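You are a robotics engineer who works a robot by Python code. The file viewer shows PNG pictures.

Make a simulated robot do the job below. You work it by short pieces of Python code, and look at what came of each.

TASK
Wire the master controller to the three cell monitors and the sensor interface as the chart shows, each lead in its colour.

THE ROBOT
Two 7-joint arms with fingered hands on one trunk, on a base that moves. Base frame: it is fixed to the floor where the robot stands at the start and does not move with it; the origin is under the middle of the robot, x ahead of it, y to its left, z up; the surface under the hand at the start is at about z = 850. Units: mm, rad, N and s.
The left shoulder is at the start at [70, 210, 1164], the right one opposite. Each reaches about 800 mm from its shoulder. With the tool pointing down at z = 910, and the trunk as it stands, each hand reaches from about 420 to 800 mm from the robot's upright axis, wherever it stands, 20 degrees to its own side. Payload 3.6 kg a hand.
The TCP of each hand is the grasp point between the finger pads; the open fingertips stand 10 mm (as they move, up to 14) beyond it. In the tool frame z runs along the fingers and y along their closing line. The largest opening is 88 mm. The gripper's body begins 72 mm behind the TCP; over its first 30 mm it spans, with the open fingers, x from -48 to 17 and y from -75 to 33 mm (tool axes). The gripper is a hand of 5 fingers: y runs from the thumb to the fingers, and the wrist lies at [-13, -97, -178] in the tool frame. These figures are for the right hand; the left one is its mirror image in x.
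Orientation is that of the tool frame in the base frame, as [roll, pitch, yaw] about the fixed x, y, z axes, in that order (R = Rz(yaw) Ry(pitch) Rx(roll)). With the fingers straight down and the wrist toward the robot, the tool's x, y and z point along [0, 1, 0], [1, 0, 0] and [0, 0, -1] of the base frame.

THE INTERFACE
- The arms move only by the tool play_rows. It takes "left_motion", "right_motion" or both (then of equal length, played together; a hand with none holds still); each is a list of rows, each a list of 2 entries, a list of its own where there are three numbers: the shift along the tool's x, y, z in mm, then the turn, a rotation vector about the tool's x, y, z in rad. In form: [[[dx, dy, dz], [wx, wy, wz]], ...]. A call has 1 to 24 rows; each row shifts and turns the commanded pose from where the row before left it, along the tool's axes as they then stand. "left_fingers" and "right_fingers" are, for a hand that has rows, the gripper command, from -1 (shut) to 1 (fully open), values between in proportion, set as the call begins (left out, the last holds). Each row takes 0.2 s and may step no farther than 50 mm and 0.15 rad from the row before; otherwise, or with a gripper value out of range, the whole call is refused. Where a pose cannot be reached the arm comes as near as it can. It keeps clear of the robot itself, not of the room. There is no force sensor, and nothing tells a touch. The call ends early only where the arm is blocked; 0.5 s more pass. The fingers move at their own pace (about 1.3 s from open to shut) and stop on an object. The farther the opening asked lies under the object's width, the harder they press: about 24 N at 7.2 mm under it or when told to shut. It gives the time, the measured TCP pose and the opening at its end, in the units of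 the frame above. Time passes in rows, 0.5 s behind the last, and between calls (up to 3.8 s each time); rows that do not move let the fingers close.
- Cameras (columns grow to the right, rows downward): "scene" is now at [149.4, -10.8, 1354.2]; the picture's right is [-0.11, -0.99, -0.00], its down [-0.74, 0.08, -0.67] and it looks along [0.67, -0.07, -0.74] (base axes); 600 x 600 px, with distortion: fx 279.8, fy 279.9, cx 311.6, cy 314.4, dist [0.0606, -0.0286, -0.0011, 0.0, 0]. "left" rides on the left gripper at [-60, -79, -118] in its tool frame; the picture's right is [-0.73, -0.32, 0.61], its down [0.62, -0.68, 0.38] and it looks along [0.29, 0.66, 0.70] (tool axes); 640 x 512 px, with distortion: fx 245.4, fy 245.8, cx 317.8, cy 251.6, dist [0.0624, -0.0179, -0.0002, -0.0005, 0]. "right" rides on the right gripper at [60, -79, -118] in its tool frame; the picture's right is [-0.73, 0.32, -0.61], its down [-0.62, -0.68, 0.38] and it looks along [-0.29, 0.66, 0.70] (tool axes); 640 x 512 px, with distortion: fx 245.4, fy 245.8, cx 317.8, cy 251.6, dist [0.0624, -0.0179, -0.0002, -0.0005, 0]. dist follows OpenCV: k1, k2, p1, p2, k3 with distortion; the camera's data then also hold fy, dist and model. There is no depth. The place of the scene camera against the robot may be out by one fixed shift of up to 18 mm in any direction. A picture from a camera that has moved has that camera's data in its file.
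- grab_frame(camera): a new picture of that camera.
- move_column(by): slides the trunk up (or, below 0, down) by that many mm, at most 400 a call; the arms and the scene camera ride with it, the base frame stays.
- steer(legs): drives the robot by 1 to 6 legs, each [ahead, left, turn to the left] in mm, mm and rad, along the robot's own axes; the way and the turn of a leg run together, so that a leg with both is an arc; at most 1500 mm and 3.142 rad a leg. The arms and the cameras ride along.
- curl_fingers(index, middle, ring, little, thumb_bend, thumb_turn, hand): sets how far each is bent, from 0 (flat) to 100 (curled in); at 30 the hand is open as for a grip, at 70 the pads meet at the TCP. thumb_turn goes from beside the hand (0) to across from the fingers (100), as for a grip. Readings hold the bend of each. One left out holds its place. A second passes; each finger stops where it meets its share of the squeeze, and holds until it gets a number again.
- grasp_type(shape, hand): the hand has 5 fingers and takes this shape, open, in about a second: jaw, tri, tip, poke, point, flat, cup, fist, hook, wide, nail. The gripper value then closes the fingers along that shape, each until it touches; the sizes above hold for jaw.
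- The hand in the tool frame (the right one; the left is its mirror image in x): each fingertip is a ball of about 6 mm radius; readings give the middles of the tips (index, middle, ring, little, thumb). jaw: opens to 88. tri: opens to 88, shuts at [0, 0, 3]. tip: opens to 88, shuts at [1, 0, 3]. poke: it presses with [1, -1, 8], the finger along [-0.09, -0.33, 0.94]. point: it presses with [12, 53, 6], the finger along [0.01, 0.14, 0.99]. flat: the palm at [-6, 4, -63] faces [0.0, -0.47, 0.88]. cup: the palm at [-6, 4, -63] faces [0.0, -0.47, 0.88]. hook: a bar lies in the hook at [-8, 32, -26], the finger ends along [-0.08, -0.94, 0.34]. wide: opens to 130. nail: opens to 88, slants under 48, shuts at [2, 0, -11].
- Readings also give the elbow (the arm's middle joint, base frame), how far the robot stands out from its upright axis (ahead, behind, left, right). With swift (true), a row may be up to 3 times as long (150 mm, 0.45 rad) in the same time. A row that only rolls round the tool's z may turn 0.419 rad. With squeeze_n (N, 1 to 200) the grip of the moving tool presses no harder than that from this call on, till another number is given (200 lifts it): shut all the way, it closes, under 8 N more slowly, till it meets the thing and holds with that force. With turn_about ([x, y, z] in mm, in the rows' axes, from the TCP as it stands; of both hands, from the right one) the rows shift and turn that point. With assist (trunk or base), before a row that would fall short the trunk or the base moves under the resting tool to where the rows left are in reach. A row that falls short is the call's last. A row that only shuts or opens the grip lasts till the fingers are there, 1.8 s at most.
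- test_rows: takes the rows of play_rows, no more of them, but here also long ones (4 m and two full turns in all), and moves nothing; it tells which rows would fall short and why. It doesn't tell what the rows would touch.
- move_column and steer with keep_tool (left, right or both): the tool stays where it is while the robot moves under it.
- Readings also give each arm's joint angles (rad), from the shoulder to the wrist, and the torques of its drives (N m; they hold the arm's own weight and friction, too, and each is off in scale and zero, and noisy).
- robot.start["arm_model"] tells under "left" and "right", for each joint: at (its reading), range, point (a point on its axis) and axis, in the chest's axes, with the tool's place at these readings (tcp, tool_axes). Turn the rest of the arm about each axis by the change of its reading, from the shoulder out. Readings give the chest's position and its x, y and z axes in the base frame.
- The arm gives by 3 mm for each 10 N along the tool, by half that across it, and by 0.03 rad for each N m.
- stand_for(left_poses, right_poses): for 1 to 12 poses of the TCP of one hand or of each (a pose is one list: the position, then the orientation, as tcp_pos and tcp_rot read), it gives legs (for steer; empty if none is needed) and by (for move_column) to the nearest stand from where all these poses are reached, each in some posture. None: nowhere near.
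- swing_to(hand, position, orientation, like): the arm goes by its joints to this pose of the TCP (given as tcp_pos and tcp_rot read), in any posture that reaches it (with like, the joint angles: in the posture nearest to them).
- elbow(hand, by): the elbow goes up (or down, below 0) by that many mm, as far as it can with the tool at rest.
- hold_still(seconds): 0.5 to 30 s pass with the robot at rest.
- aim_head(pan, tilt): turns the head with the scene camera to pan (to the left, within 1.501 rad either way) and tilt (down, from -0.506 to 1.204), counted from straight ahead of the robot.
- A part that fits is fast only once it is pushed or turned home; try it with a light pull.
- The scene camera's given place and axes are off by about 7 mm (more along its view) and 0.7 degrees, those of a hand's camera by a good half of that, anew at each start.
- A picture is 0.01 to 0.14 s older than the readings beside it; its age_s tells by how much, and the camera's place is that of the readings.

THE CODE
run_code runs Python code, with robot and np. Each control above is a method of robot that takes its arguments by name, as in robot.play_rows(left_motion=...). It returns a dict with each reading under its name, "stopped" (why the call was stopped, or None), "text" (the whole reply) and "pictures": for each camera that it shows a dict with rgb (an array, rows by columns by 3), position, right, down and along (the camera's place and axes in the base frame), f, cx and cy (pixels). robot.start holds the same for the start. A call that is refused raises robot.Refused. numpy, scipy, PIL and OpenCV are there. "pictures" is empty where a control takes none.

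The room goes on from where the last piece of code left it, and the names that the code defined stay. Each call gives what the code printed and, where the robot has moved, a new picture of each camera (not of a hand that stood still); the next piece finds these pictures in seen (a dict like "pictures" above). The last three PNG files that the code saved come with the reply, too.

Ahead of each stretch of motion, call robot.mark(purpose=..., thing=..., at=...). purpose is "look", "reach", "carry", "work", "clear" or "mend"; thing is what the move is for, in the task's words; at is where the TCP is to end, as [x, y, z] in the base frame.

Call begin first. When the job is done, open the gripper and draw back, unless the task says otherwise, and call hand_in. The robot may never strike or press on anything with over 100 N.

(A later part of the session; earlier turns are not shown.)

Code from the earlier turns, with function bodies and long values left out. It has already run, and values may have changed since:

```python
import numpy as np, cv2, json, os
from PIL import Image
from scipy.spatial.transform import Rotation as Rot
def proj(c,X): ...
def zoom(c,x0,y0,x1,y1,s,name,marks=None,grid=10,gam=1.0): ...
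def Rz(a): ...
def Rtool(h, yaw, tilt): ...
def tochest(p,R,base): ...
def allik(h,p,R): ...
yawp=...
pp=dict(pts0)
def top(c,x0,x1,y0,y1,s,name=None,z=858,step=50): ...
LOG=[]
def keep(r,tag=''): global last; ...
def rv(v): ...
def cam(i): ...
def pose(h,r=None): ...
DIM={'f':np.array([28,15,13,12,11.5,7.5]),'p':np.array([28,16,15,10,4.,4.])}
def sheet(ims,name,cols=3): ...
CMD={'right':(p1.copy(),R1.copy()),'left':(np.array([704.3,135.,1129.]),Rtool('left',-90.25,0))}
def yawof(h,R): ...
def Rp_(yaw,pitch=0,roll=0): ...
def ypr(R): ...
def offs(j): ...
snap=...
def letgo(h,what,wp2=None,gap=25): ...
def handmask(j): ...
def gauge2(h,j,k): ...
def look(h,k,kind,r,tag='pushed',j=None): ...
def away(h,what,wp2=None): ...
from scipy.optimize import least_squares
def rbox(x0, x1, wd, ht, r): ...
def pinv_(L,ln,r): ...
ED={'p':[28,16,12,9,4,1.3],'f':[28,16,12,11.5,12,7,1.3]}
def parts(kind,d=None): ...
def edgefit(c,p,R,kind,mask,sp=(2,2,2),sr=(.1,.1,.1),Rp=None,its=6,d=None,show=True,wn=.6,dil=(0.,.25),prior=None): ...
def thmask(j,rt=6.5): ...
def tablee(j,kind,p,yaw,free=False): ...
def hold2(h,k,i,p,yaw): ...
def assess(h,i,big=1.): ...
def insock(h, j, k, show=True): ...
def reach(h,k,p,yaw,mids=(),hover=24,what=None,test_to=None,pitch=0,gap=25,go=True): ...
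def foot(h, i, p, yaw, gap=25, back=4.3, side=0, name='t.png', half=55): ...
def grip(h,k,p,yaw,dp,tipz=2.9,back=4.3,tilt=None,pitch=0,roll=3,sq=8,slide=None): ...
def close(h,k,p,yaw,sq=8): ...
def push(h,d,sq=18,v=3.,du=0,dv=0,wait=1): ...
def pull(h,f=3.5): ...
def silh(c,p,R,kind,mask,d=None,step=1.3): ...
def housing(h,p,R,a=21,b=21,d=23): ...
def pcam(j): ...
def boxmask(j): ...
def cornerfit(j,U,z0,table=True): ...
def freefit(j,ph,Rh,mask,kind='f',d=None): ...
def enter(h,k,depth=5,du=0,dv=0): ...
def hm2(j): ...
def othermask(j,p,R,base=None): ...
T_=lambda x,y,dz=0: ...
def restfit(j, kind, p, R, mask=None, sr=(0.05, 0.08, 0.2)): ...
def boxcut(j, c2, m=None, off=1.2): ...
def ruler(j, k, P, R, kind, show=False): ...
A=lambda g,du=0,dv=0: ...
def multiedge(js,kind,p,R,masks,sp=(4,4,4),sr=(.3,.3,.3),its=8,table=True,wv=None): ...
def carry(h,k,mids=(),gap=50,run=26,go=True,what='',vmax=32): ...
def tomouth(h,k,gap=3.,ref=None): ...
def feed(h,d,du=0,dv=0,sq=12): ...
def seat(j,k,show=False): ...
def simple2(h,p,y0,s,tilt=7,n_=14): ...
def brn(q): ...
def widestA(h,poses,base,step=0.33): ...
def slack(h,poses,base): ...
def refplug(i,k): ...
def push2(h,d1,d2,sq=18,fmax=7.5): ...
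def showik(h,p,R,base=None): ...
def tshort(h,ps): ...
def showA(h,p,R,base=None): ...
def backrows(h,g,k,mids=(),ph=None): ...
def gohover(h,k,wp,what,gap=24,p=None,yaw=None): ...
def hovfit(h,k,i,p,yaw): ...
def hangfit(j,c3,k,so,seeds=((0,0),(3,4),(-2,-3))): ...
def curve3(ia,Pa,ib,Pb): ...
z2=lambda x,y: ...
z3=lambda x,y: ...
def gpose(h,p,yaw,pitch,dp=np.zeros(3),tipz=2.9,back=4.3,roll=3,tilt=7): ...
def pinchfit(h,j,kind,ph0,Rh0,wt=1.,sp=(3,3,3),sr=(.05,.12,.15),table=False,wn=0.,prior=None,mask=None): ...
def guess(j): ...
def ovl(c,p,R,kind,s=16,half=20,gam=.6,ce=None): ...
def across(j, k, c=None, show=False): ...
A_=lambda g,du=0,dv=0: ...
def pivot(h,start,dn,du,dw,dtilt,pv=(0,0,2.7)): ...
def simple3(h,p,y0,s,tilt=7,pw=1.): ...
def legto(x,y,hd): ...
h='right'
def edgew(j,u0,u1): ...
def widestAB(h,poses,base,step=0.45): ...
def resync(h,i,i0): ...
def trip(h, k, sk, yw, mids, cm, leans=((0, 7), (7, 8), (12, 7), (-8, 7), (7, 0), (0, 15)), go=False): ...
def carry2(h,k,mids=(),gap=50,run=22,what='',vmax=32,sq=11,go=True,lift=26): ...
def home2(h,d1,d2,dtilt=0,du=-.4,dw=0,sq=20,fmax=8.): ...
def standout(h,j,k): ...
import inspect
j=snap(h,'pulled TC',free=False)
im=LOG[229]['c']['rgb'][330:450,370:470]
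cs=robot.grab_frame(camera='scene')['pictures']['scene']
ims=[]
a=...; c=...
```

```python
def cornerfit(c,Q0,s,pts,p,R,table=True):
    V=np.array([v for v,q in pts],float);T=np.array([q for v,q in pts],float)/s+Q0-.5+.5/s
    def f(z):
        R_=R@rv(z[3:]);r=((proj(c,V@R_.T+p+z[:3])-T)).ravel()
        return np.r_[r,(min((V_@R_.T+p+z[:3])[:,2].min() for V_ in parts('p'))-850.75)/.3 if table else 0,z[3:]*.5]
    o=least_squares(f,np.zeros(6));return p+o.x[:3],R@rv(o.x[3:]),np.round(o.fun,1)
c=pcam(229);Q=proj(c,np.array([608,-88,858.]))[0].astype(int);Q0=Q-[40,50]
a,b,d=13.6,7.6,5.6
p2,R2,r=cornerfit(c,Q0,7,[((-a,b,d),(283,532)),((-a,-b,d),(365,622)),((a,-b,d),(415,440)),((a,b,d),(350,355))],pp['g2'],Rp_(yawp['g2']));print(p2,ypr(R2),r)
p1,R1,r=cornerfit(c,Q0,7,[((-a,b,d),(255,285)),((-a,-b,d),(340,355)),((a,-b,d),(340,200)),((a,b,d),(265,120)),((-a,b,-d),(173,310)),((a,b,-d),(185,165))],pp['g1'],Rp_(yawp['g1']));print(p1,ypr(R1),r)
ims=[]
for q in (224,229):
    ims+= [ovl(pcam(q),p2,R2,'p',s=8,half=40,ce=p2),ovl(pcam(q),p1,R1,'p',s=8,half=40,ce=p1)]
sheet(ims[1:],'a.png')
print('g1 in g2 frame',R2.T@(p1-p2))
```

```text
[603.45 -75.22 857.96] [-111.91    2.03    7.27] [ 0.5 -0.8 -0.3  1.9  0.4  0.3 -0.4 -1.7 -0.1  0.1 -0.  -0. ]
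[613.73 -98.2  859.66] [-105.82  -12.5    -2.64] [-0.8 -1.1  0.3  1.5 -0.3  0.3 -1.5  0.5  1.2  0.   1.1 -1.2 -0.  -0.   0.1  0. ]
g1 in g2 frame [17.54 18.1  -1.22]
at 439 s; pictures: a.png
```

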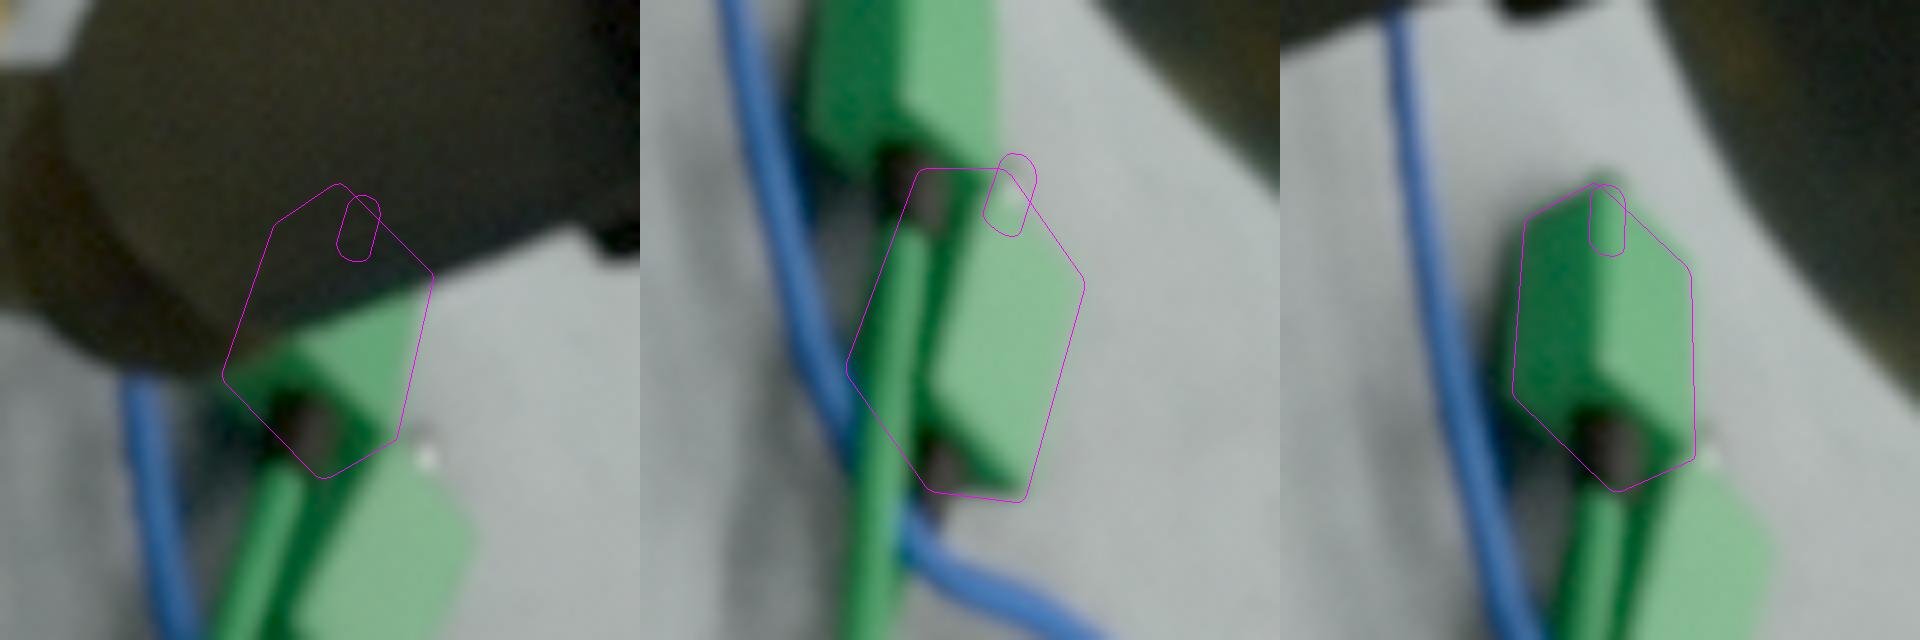

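```python
P_=np.array([690,85,858.]);out=[]
for q in range(150,len(LOG)):
    e=LOG[q]
    if 'c' not in e: continue
    c=e['c'];d=P_-np.array(c['position'])
    if d@np.array(c['along'])<20: continue
    Q=proj(c,P_)[0];H_,W_=c['rgb'].shape[:2]
    if 30<Q[0]<W_-30 and 30<Q[1]<H_-30: out.append((q,e['cam'],e['tag'],int(np.linalg.norm(d)),Q.astype(int).tolist(), 1 if e['cam']=='scene' else int(handmask(q)[int(Q[1]),int(Q[0])])))
for o in out: print(o)
```

```text
(150, 'left', 'clear TA', 279, [272, 278], 0)
(151, 'scene', 'TA free', 791, [195, 257], 1)
(152, 'scene', 'plan', 791, [195, 257], 1)
(153, 'scene', 'plan', 791, [195, 257], 1)
(154, 'right', 'stand left', 258, [271, 283], 1)
(155, 'scene', 'stand left', 858, [471, 244], 1)
(156, 'right', 'hover b3', 322, [477, 350], 0)
(157, 'right', 'closed b3', 312, [494, 343], 0)
(158, 'right', 'so M1IN', 373, [347, 170], 1)
(159, 'right', 'mouth M1IN', 381, [364, 182], 1)
(160, 'right', 'entered M1IN', 382, [368, 184], 1)
(161, 'right', 'pushed M1IN', 387, [374, 189], 1)
(162, 'right', 'clear M1IN', 382, [383, 243], 0)
(163, 'scene', 'after M1IN', 859, [472, 244], 1)
(166, 'right', 'so M1T', 338, [338, 182], 1)
(167, 'right', 'mouth M1T', 347, [359, 198], 1)
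(168, 'right', 'entered M1T', 349, [363, 201], 1)
(169, 'right', 'pushed M1T', 352, [368, 204], 1)
(170, 'scene', 'pushed M1T', 861, [471, 244], 1)
(171, 'right', 'relax M1T', 353, [369, 204], 1)
(172, 'scene', 'relax M1T', 859, [472, 244], 1)
(173, 'right', 'regrip M1T', 346, [395, 206], 0)
(174, 'scene', 'regrip M1T', 860, [472, 244], 1)
(175, 'right', 'regripped M1T', 344, [398, 205], 0)
(176, 'right', 'pushed M1T', 346, [401, 208], 0)
(177, 'right', 'clear M1T', 357, [381, 255], 0)
(178, 'scene', 'after M1T', 858, [472, 244], 1)
(180, 'scene', 'hover b4', 861, [471, 245], 1)
(182, 'scene', 'down b4', 862, [471, 245], 1)
(184, 'scene', 'shift b4', 861, [471, 245], 1)
(186, 'scene', 'closed b4', 861, [471, 245], 1)
(187, 'right', 'mid b4', 283, [350, 270], 0)
(188, 'scene', 'mid b4', 859, [472, 244], 1)
(189, 'right', 'so SEND', 181, [275, 367], 1)
(190, 'scene', 'so SEND', 859, [471, 244], 1)
(191, 'right', 'mouth SEND', 199, [315, 391], 1)
(192, 'right', 'entered SEND', 203, [324, 399], 1)
(193, 'scene', 'entered SEND', 860, [471, 244], 1)
(194, 'right', 'half SEND', 205, [334, 403], 1)
(195, 'scene', 'half SEND', 860, [471, 244], 1)
(196, 'right', 'pushed SEND', 208, [358, 415], 1)
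(197, 'scene', 'pushed SEND', 861, [471, 244], 1)
(198, 'right', 'clear SEND', 221, [212, 346], 1)
(199, 'scene', 'after SEND', 858, [472, 244], 1)
(200, 'right', 'stand b2', 221, [207, 347], 1)
(201, 'scene', 'stand b2', 786, [445, 271], 1)
(210, 'scene', 'after M3IN', 791, [444, 272], 1)
(212, 'scene', 'stand b5', 756, [258, 270], 1)
(213, 'right', 'hover b5', 428, [305, 72], 1)
(214, 'right', 'closed b5', 425, [309, 68], 1)
(219, 'scene', 'pushed BACK', 759, [258, 270], 1)
(220, 'right', 'clear BACK', 244, [199, 311], 1)
(221, 'scene', 'after BACK', 758, [259, 271], 1)
(222, 'right', 'hover y5', 617, [487, 208], 1)
(223, 'right', 'closed y5', 616, [483, 198], 1)
(228, 'scene', 'pushed TC', 759, [258, 270], 1)
(230, 'scene', 'pulled TC', 755, [259, 270], 1)
at 439 s; pictures: none, as the robot has not moved
```

```python
def crop(q,P,hw,hh,s,gam=.7):
    c=LOG[q]['c'];Q=proj(c,np.array(P,float))[0].astype(int);x0=max(0,Q[0]-hw);y0=max(0,Q[1]-hh);a=c['rgb'][y0:Q[1]+hh,x0:Q[0]+hw];return cv2.resize((255*(a/255.)**gam).astype(np.uint8),None,fx=s,fy=s,interpolation=cv2.INTER_CUBIC)
Image.fromarray(crop(220,P_,110,110,6)).save('a.png')
Image.fromarray(crop(198,P_,130,130,5)).save('b.png')
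Image.fromarray(crop(189,P_,130,130,5)).save('c.png')
```

```text
at 439 s; pictures: a.png, b.png, c.png
```

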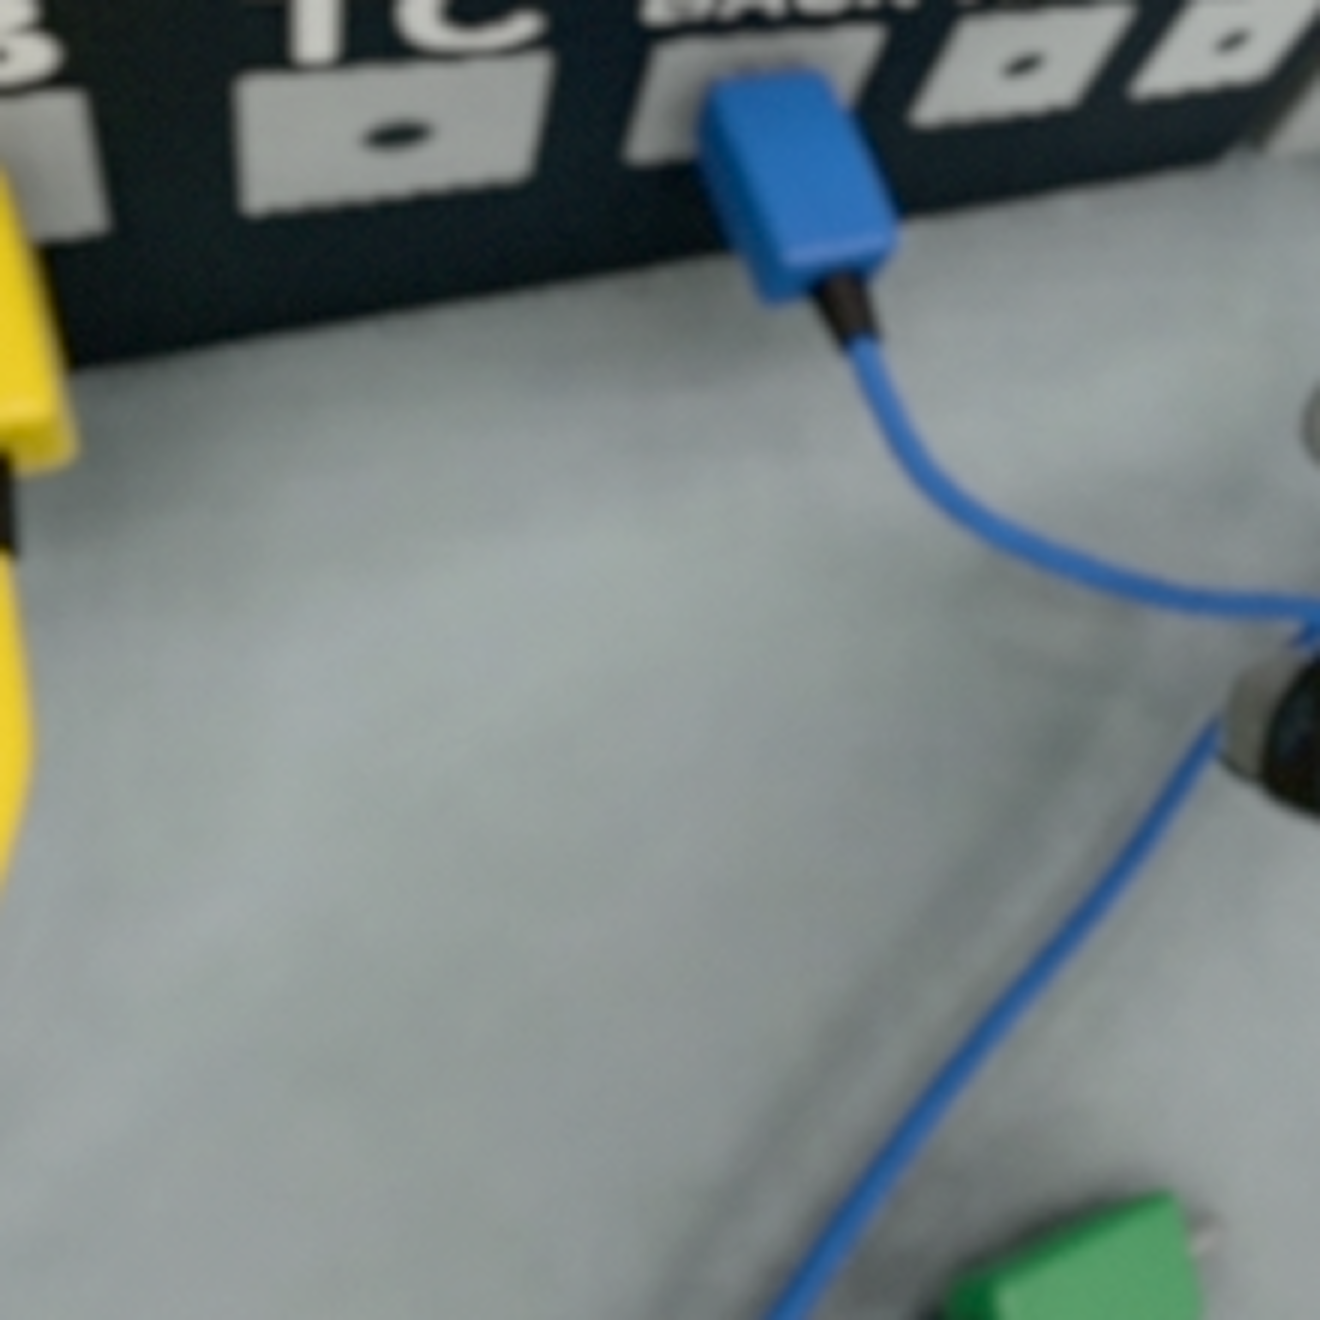

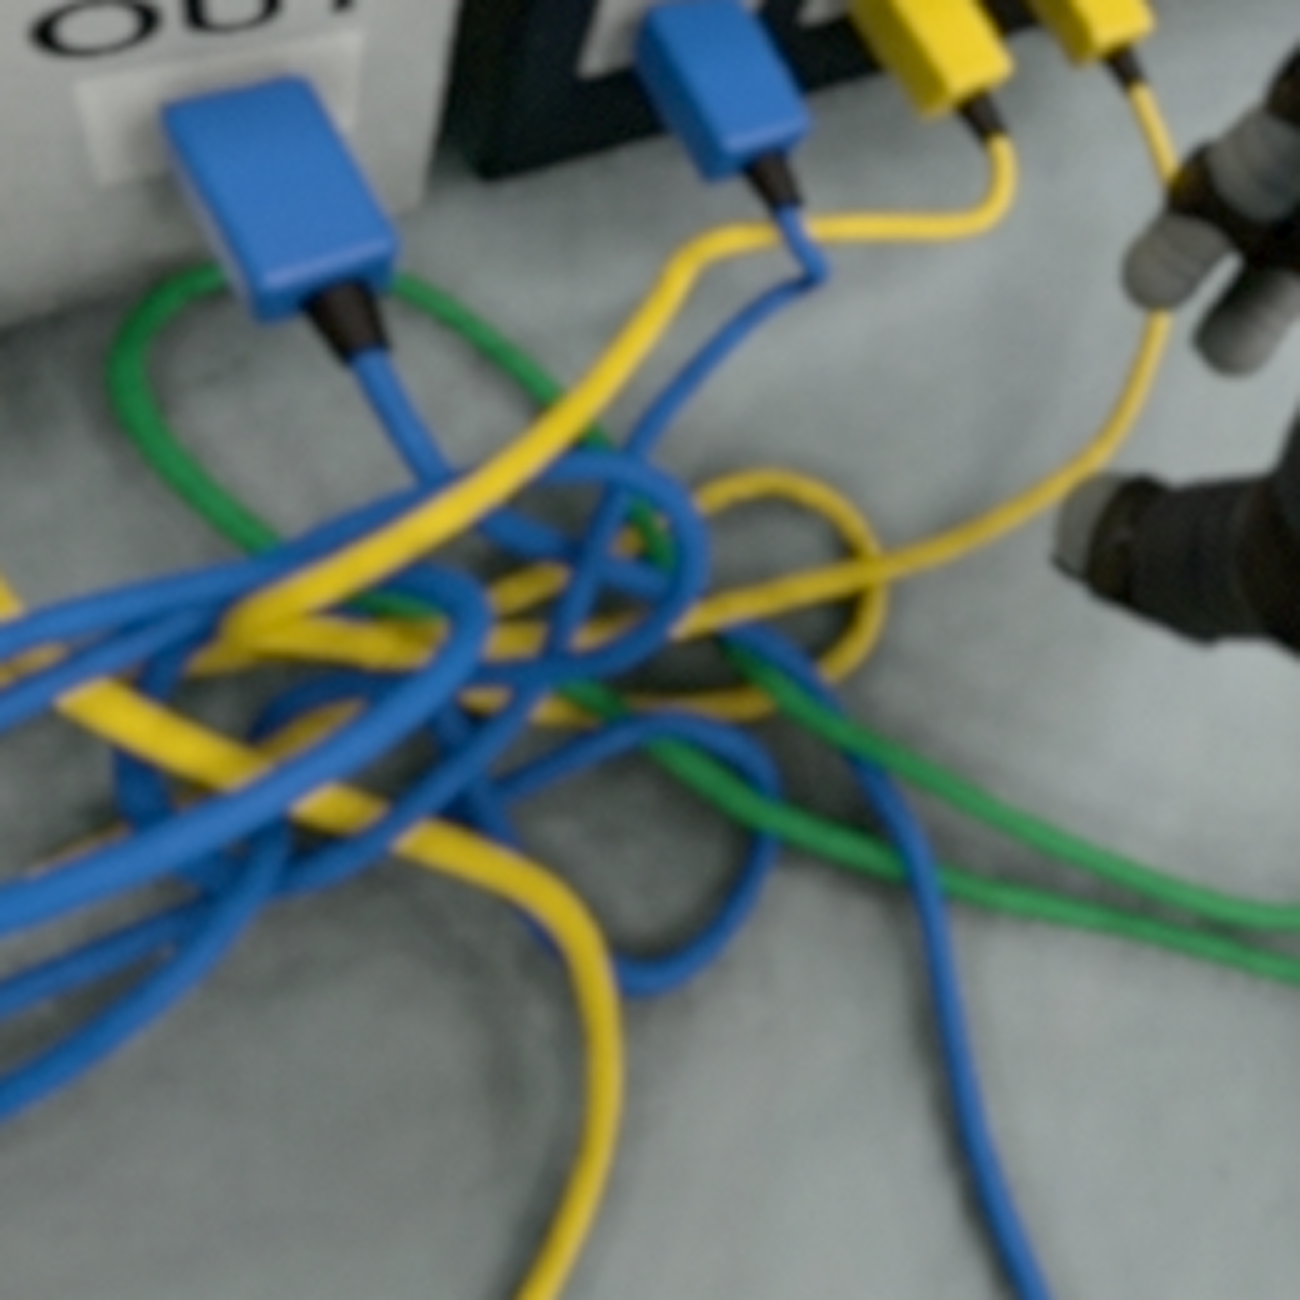

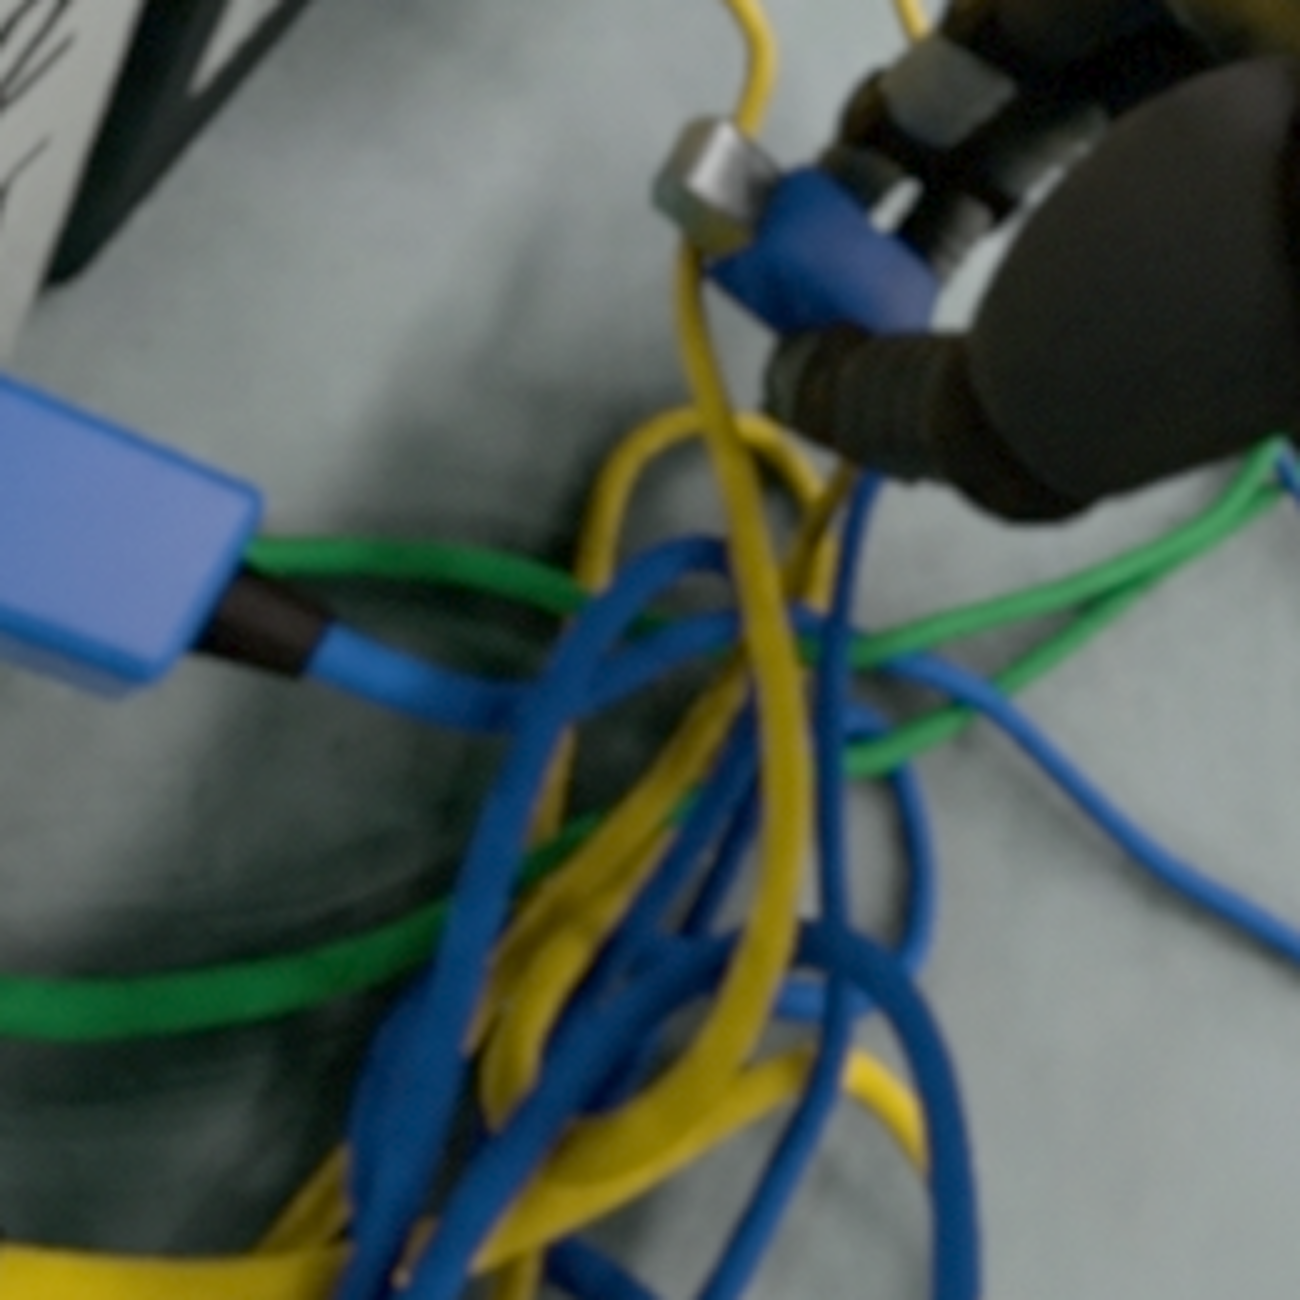

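```python
jobs=[('r2',[466,-426],218,'LOOP'),('y6',[400,-373],177,'M3T'),('g1',[614,-98],255,'SAMPS'),('g2',[600,-60],90,'AMPS')]
for b in [(155,60,0),(155,90,0),(155,120,0),(155,150,0),(155,191,0),(155,120,-8),(155,150,-10),(155,191,-15)]:
    print(b,[ (k,round(float(widestA('right',simple3('right',np.array(p,float),y,s),(b[0],b[1],np.radians(b[2]),1321))[0]),2)) for k,p,y,s in jobs])
```

```text
(155, 60, 0) [('r2', -9.0), ('y6', -9.0), ('g1', -9.0), ('g2', -9.0)]
(155, 90, 0) [('r2', -0.05), ('y6', -9.0), ('g1', -9.0), ('g2', -9.0)]
(155, 120, 0) [('r2', -0.01), ('y6', -9.0), ('g1', -9.0), ('g2', -9.0)]
(155, 150, 0) [('r2', -9.0), ('y6', -9.0), ('g1', -9.0), ('g2', -9.0)]
(155, 191, 0) [('r2', -9.0), ('y6', -9.0), ('g1', -9.0), ('g2', -9.0)]
(155, 120, -8) [('r2', -9.0), ('y6', -9.0), ('g1', -9.0), ('g2', -9.0)]
(155, 150, -10) [('r2', -9.0), ('y6', -9.0), ('g1', -9.0), ('g2', -9.0)]
(155, 191, -15) [('r2', -9.0), ('y6', -9.0), ('g1', -9.0), ('g2', -9.0)]
at 439 s; pictures: none, as the robot has not moved
```

```python
print(last['robot x, y, heading'],last['chest position'],last['chest axes'],last['trunk travel left (down, up)'])
r=allik(h,*tochest(*CMD[h],(159,193,-.006,1321)));print(None if r is None else (r[0].shape,r[3]))
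```

```text
[155.6, 191.3, -0.006] [161.0, 193.5, 1319.7] [[1.0, -0.0047, -0.0036], [0.0047, 1.0, -0.0005], [0.0036, 0.0005, 1.0]] [-856.0, 84.0]
((480, 7), np.float64(52.15165917094305))
at 439 s; pictures: none, as the robot has not moved
```

```python
for b in [(155,40,0),(155,75,0),(155,110,0),(155,150,0),(155,191,0),(155,120,-8),(155,150,-10)]:
    B=(b[0]+4,b[1]+2,np.radians(b[2]),1321);o=[]
    for k,p,y,s in jobs:
        o.append((k,[round(float(widestA('right',simple3('right',np.array(p,float),y,s,pw=pw),B,step=.45)[0]),2) for pw in (1,2,3)],int(slack('right',simple3('right',np.array(p,float),y,s),B))))
    print(b,o)
```

```text
(155, 40, 0) [('r2', [0.03, 0.03, 0.03], 33), ('y6', [-9.0, 0.13, 0.13], 42), ('g1', [0.08, 0.08, 0.08], 28), ('g2', [0.01, 0.01, 0.01], 24)]
(155, 75, 0) [('r2', [0.06, 0.06, 0.06], 37), ('y6', [-9.0, 0.15, 0.15], 39), ('g1', [0.09, 0.09, 0.09], 24), ('g2', [0.03, 0.03, 0.03], 31)]
(155, 110, 0) [('r2', [0.04, 0.04, 0.04], 22), ('y6', [-9.0, 0.18, 0.18], 35), ('g1', [0.08, 0.08, 0.08], 14), ('g2', [0.06, 0.06, 0.06], 35)]
(155, 150, 0) [('r2', [-9.0, -9.0, -9.0], -99), ('y6', [-9.0, 0.22, 0.22], 27), ('g1', [-9.0, -9.0, -9.0], 0), ('g2', [0.11, 0.11, 0.11], 37)]
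(155, 191, 0) [('r2', [-9.0, -9.0, -9.0], -99), ('y6', [-9.0, 0.11, 0.11], 16), ('g1', [-9.0, -9.0, -9.0], -99), ('g2', [0.14, 0.14, 0.14], 36)]
(155, 120, -8) [('r2', [-9.0, -9.0, -9.0], 3), ('y6', [-9.0, -9.0, -9.0], 8), ('g1', [-9.0, -9.0, -9.0], -99), ('g2', [-9.0, -9.0, -9.0], 8)]
(155, 150, -10) [('r2', [-9.0, -9.0, -9.0], -99), ('y6', [-9.0, -9.0, -9.0], -99), ('g1', [-9.0, -9.0, -9.0], -99), ('g2', [-9.0, -9.0, -9.0], 3)]
at 439 s; pictures: none, as the robot has not moved
```

```python
i=letgo(h,'yellow lead at MASTER TC',wp2=[(np.array([672.,-88,946]),Rtool(h,32,7))],gap=22)
ims=[]
for k in ('TC','TB','TA','BACK','SEND','M3IN','M3OUT'):
    s_=seat(i,k,True)
    if s_: print(k,'%.2f'%s_[0],np.round(s_[2],1),'rms %.2f'%s_[1]['rms']);ims.append(s_[1]['im'])
sheet(ims[:3],'a.png')
```

```text
TC 0.74 [-1.2 -0.4  2.1] rms 0.37
TB 0.71 [-3.1 -0.5 -5.4] rms 0.29
TA 0.64 [ 2.4 -0.7  2.9] rms 0.26
BACK -0.47 [ 1.4 -0.6 -0.2] rms 0.27
at 441 s; pictures: scene, right, a.png
```

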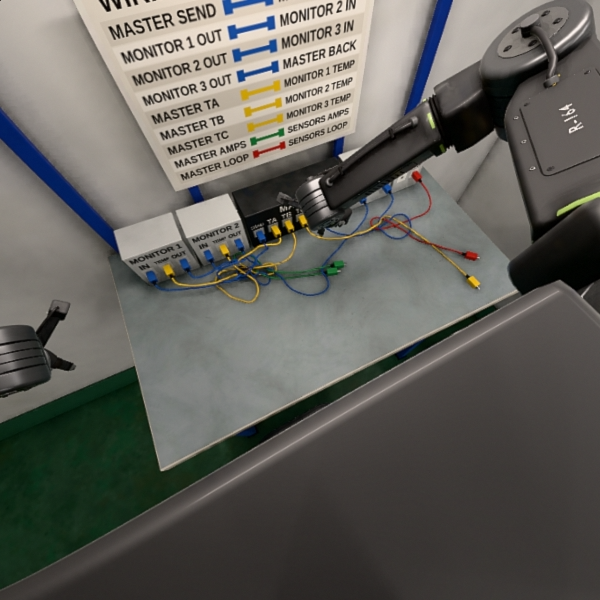

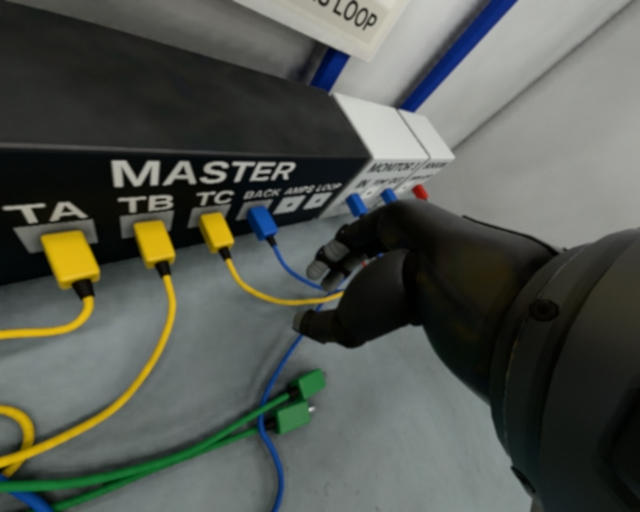

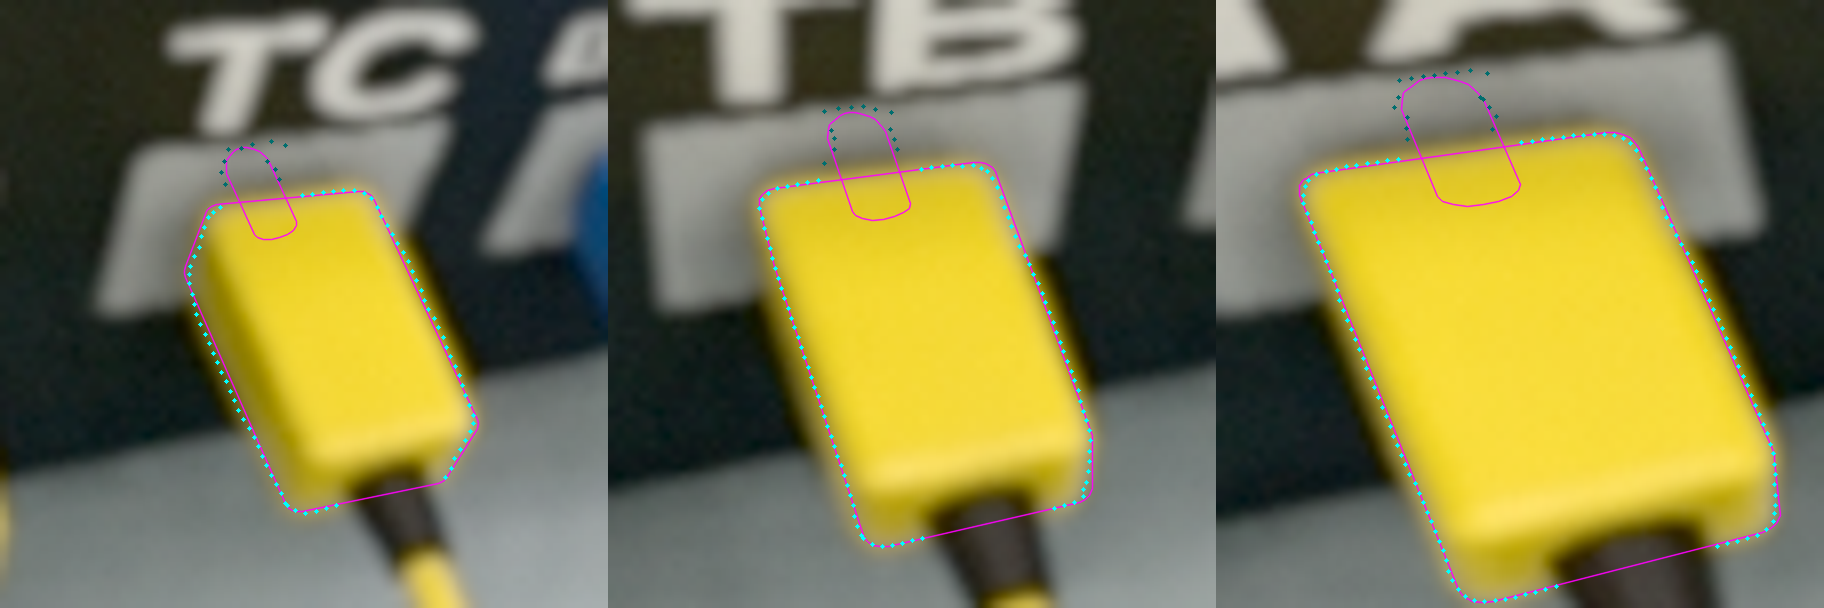

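```python
iC=i
Image.fromarray(crop(iC,[608,-80,860],50,45,12)).save('a.png')
c=pcam(iC);Q=proj(LOG[iC]['c'],np.array([608,-80,860.]))[0].astype(int);print(Q-[50,45])
js=snap('scene','after TC',lm=False) if False else None
cs=robot.grab_frame(camera='scene')['pictures']['scene'];top(cs,360,800,-520,-100,3,'c.png');
```

```text
[243 365]
at 441 s; pictures: a.png, c.png
```

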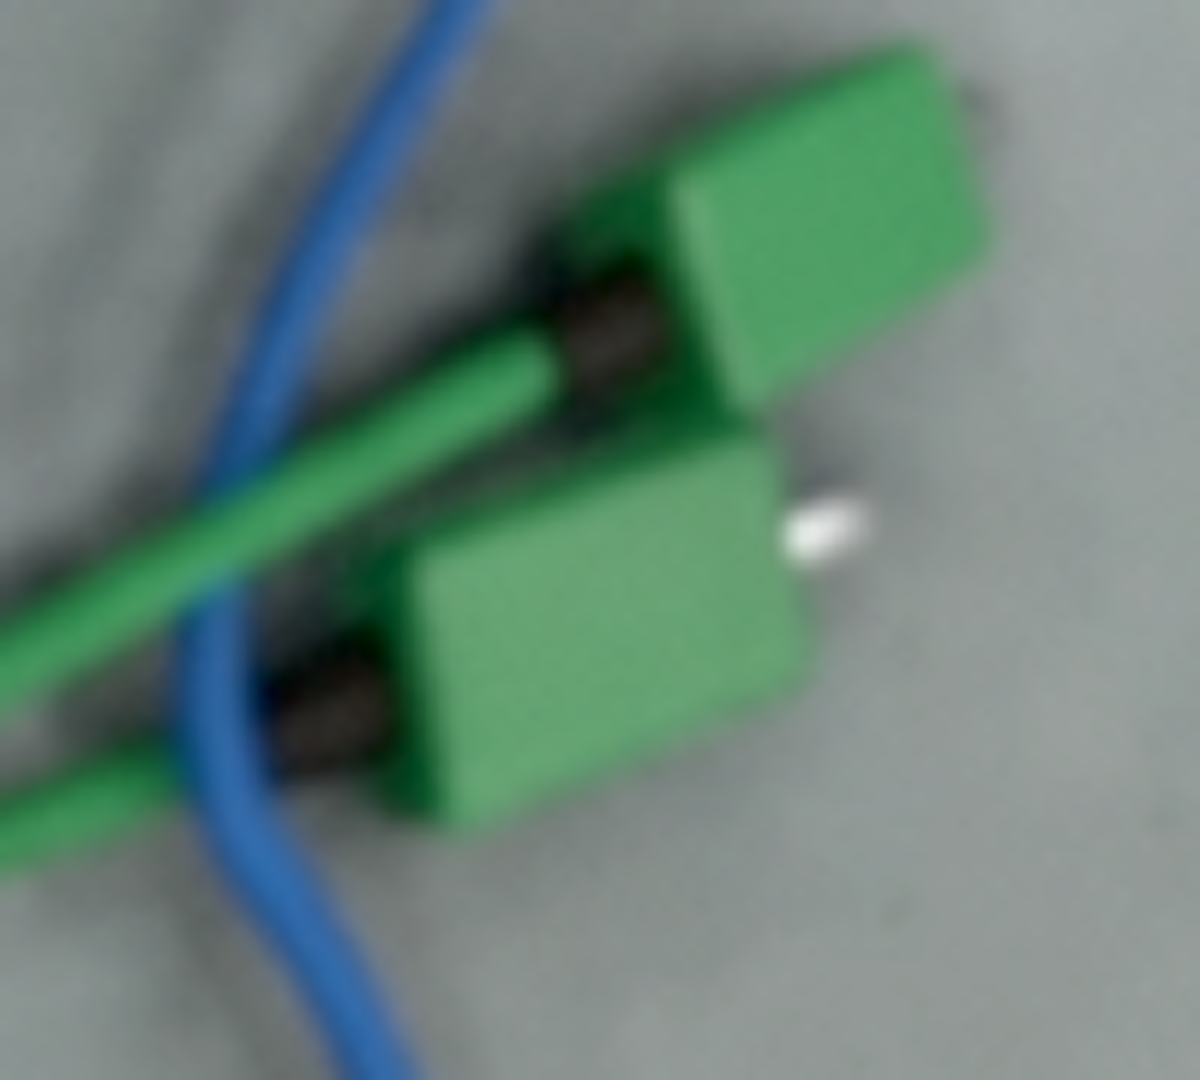

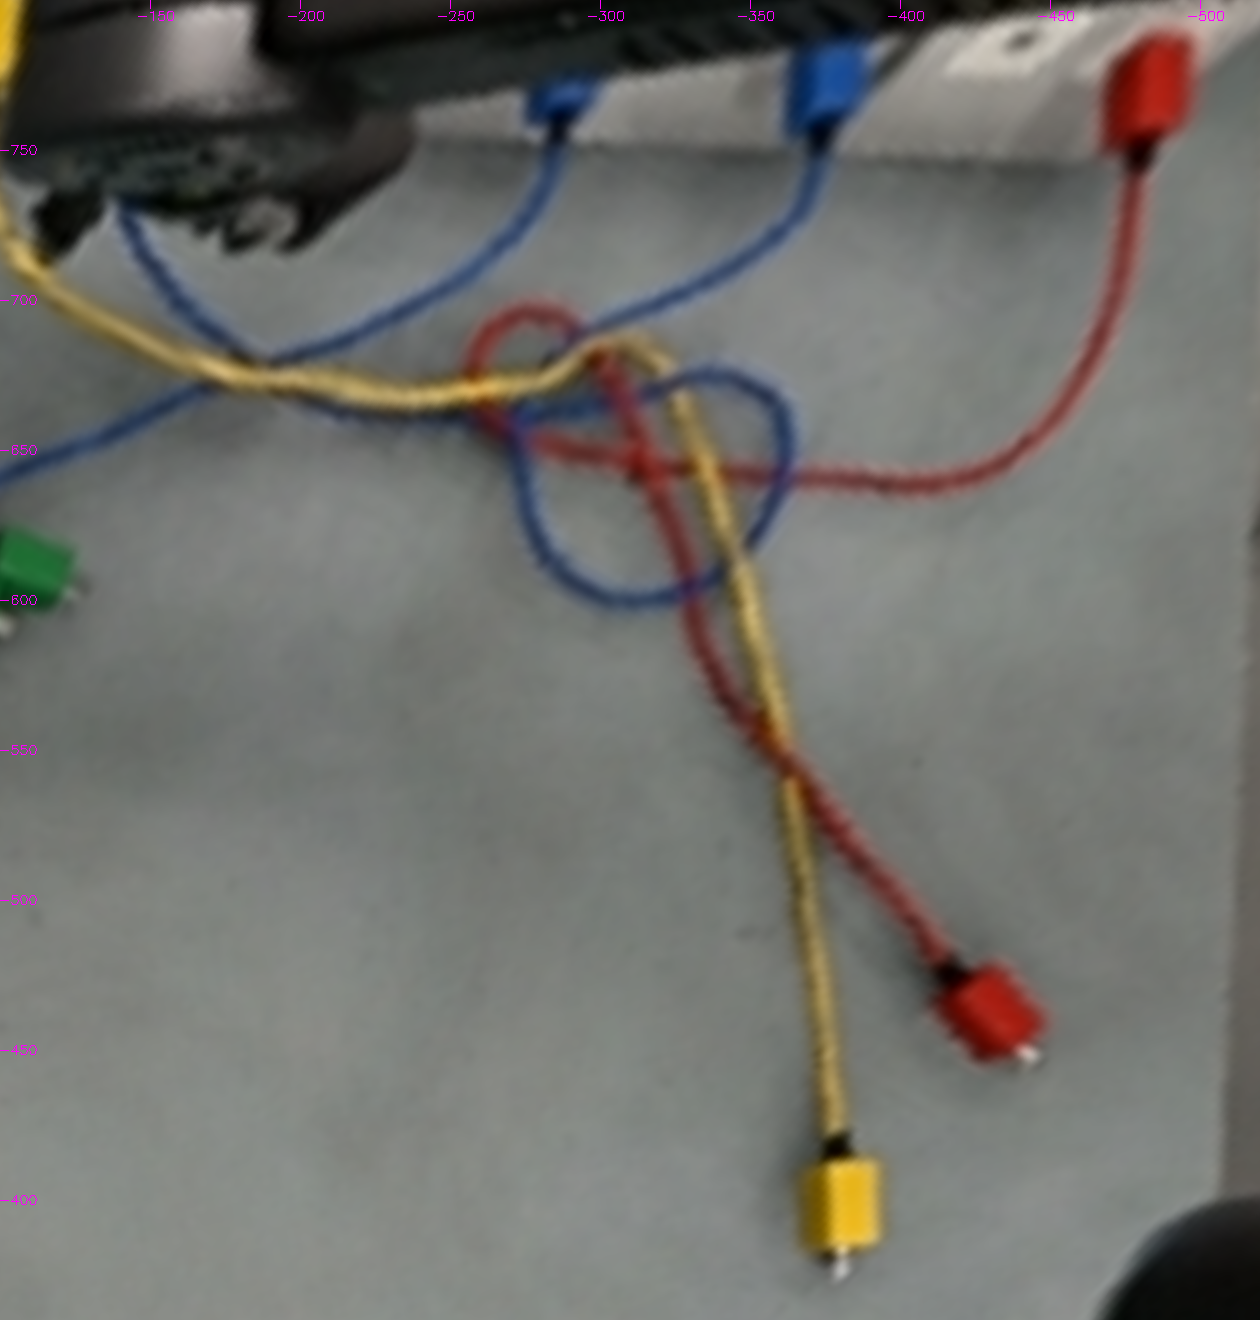

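```python
def cornerfit2(views,p,R,table=True):
    def f(z):
        R_=R@rv(z[3:]);r=[]
        for c,Q0,s,pts in views:
            V=np.array([v for v,q in pts],float);T=np.array([q for v,q in pts],float)/s+Q0-.5+.5/s;r.append((proj(c,V@R_.T+p+z[:3])-T).ravel())
        return np.r_[np.concatenate(r),(min((V_@R_.T+p+z[:3])[:,2].min() for V_ in parts('p'))-850.75)/.5 if table else 0,z[3:]*.5]
    o=least_squares(f,np.zeros(6));return p+o.x[:3],R@rv(o.x[3:]),np.round(o.fun,1)
a,b,d=13.7,7.7,5.8
v1=[(pcam(229),Q0,7,[((-a,b,d),(255,285)),((-a,-b,d),(340,355)),((a,-b,d),(340,200)),((a,b,d),(265,120)),((-a,b,-d),(173,310)),((a,b,-d),(185,165))]),
    (pcam(iC),np.array([243,365]),12,[((-a,b,d),(668,172)),((-a,-b,d),(742,415)),((a,-b,d),(995,240)),((a,b,d),(925,38)),((-a,b,-d),(560,225))])]
v2=[(pcam(229),Q0,7,[((-a,b,d),(283,532)),((-a,-b,d),(365,622)),((a,-b,d),(415,440)),((a,b,d),(350,355))]),
    (pcam(iC),np.array([243,365]),12,[((-a,b,d),(415,555)),((-a,-b,d),(455,835)),((a,-b,d),(820,675)),((a,b,d),(765,435))])]
pg1,Rg1,r=cornerfit2(v1,p1,R1);print(pg1,ypr(Rg1),r)
pg2,Rg2,r=cornerfit2(v2,p2,R2);print(pg2,ypr(Rg2),r)
Y=Rp_(ypr(Rg1)[0]);print('g2 in g1 frame',Y.T@(pg2-pg1))
sheet([ovl(pcam(iC),pg1,Rg1,'p',s=10,half=30,ce=pg1),ovl(pcam(iC),pg2,Rg2,'p',s=10,half=30,ce=pg2),ovl(pcam(229),pg1,Rg1,'p',s=10,half=30,ce=pg1)],'a.png')
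print(legto(155,85,0))
```

```text
[613.39 -98.4  859.43] [-103.56  -11.66   -3.6 ] [-0.7 -0.3  0.9  1.7 -0.2 -0.6 -1.8  0.1  1.2  1.   0.7 -1.4 -0.4 -0.3 -0.2  0.   0.7  1.2  0.  -0.2  0.4 -1.5 -0.3 -0.  -0.   0. ]
[603.99 -74.57 857.71] [-111.05    1.16    6.56] [ 0.1 -0.  -0.2  2.7 -0.2  0.4 -1.3 -1.6  0.5 -0.6 -0.7  0.6  0.4  0.8  2.1 -1.5 -0.  -0.   0.   0. ]
g2 in g1 frame [-20.97 -14.73  -1.72]
[-0.18139849999910002, -106.20118139980882, 0.006]
at 441 s; pictures: a.png
```

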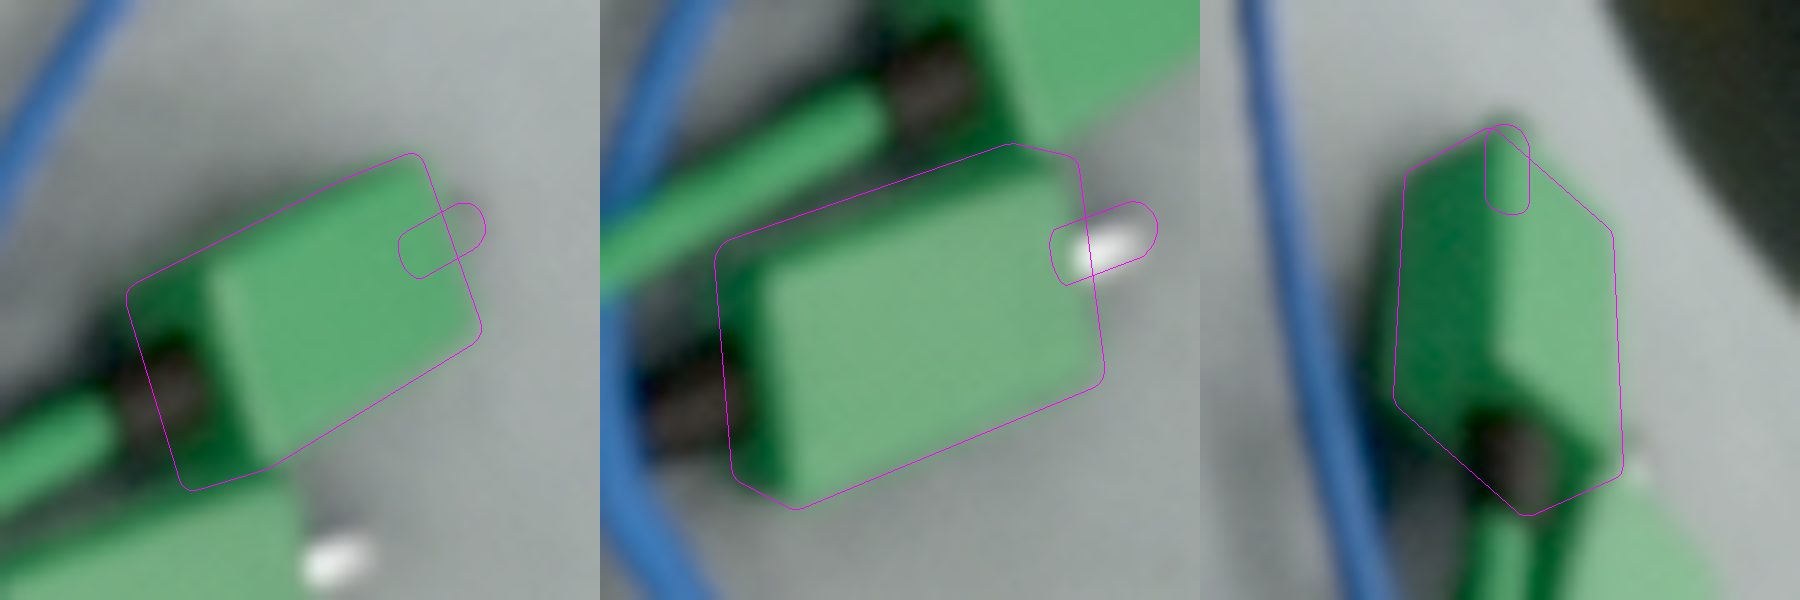

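```python
robot.mark(purpose='reach',thing='red lead (free end)',at=[466,-426,860])
cp,cR=CMD[h];p0_,R0_=pose(h)
r=keep(robot.steer(legs=[legto(155,85,0)]),'stand r2');print(r['stopped'],r['robot x, y, heading'],r['chest position'])
p1_,R1_=pose(h);print(p1_-p0_,yawof(h,R1_)-yawof(h,R0_))
CMD[h]=(cp+(p1_-p0_),Rz(np.radians(yawof(h,R1_)-yawof(h,R0_)))@cR);CMD['left']=pose('left')
i=snap(h,'stand r2');print(offs(i)[0],offs(iC)[0],Rot.from_matrix(offs(i)[1]).as_rotvec()*57.3,Rot.from_matrix(offs(iC)[1]).as_rotvec()*57.3)
```

```text
None [157.5, 91.6, 0.001] [159.8, 85.7, 1323.8]
[   0.1 -106.2   -1.7] 0.17188733853924987
[2.37 0.96 0.78] [ 1.5   0.28 -0.47] [-0.04  0.19 -0.12] [-0.2   0.34 -0.17]
at 443 s; pictures: scene, right, left
```

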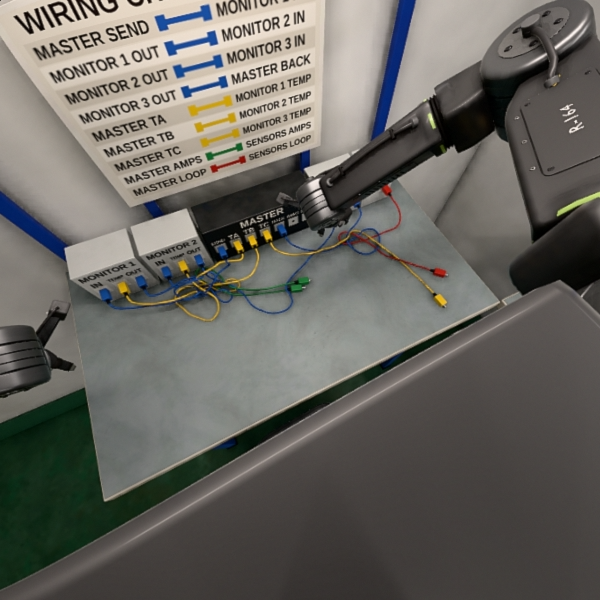

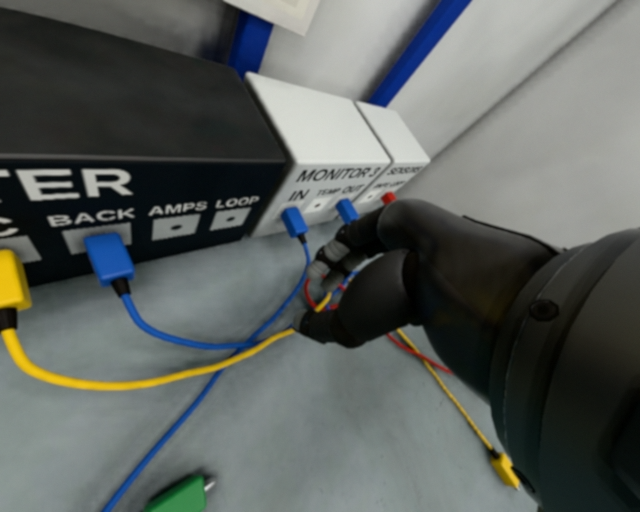

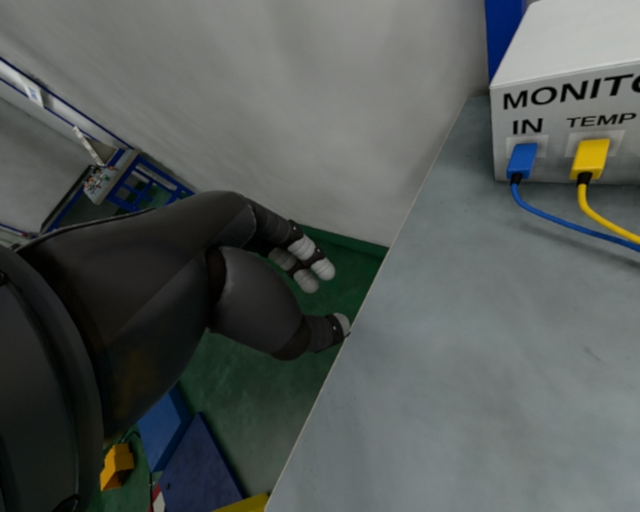

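```python
resync(h,i,iC)
cmr2=[(530,-365,902,.12),(595,-290,910,.42),(635,-225,910,.75)]
W=trip(h,'r2','LOOP',219,[(630,-235,942,100,.5),(545,-335,928,175,1)],cmr2,leans=((8,8),(0,7),(12,10)))
```

```text
8 8 24 29 OK | : row 15 (row 15: joint 3 at its end (1 is at the shoulder); short by 7.0 mm and 0.122 rad; another pos
0 7 23 29 OK | : row 14 (row 14: joint 3 at its end (1 is at the shoulder); short by 7.0 mm and 0.122 rad; another pos
12 10 24 29 OK | : row 15 (row 15: joint 3 at its end (1 is at the shoulder); short by 7.0 mm and 0.122 rad; another pos
at 443 s; pictures: scene
```

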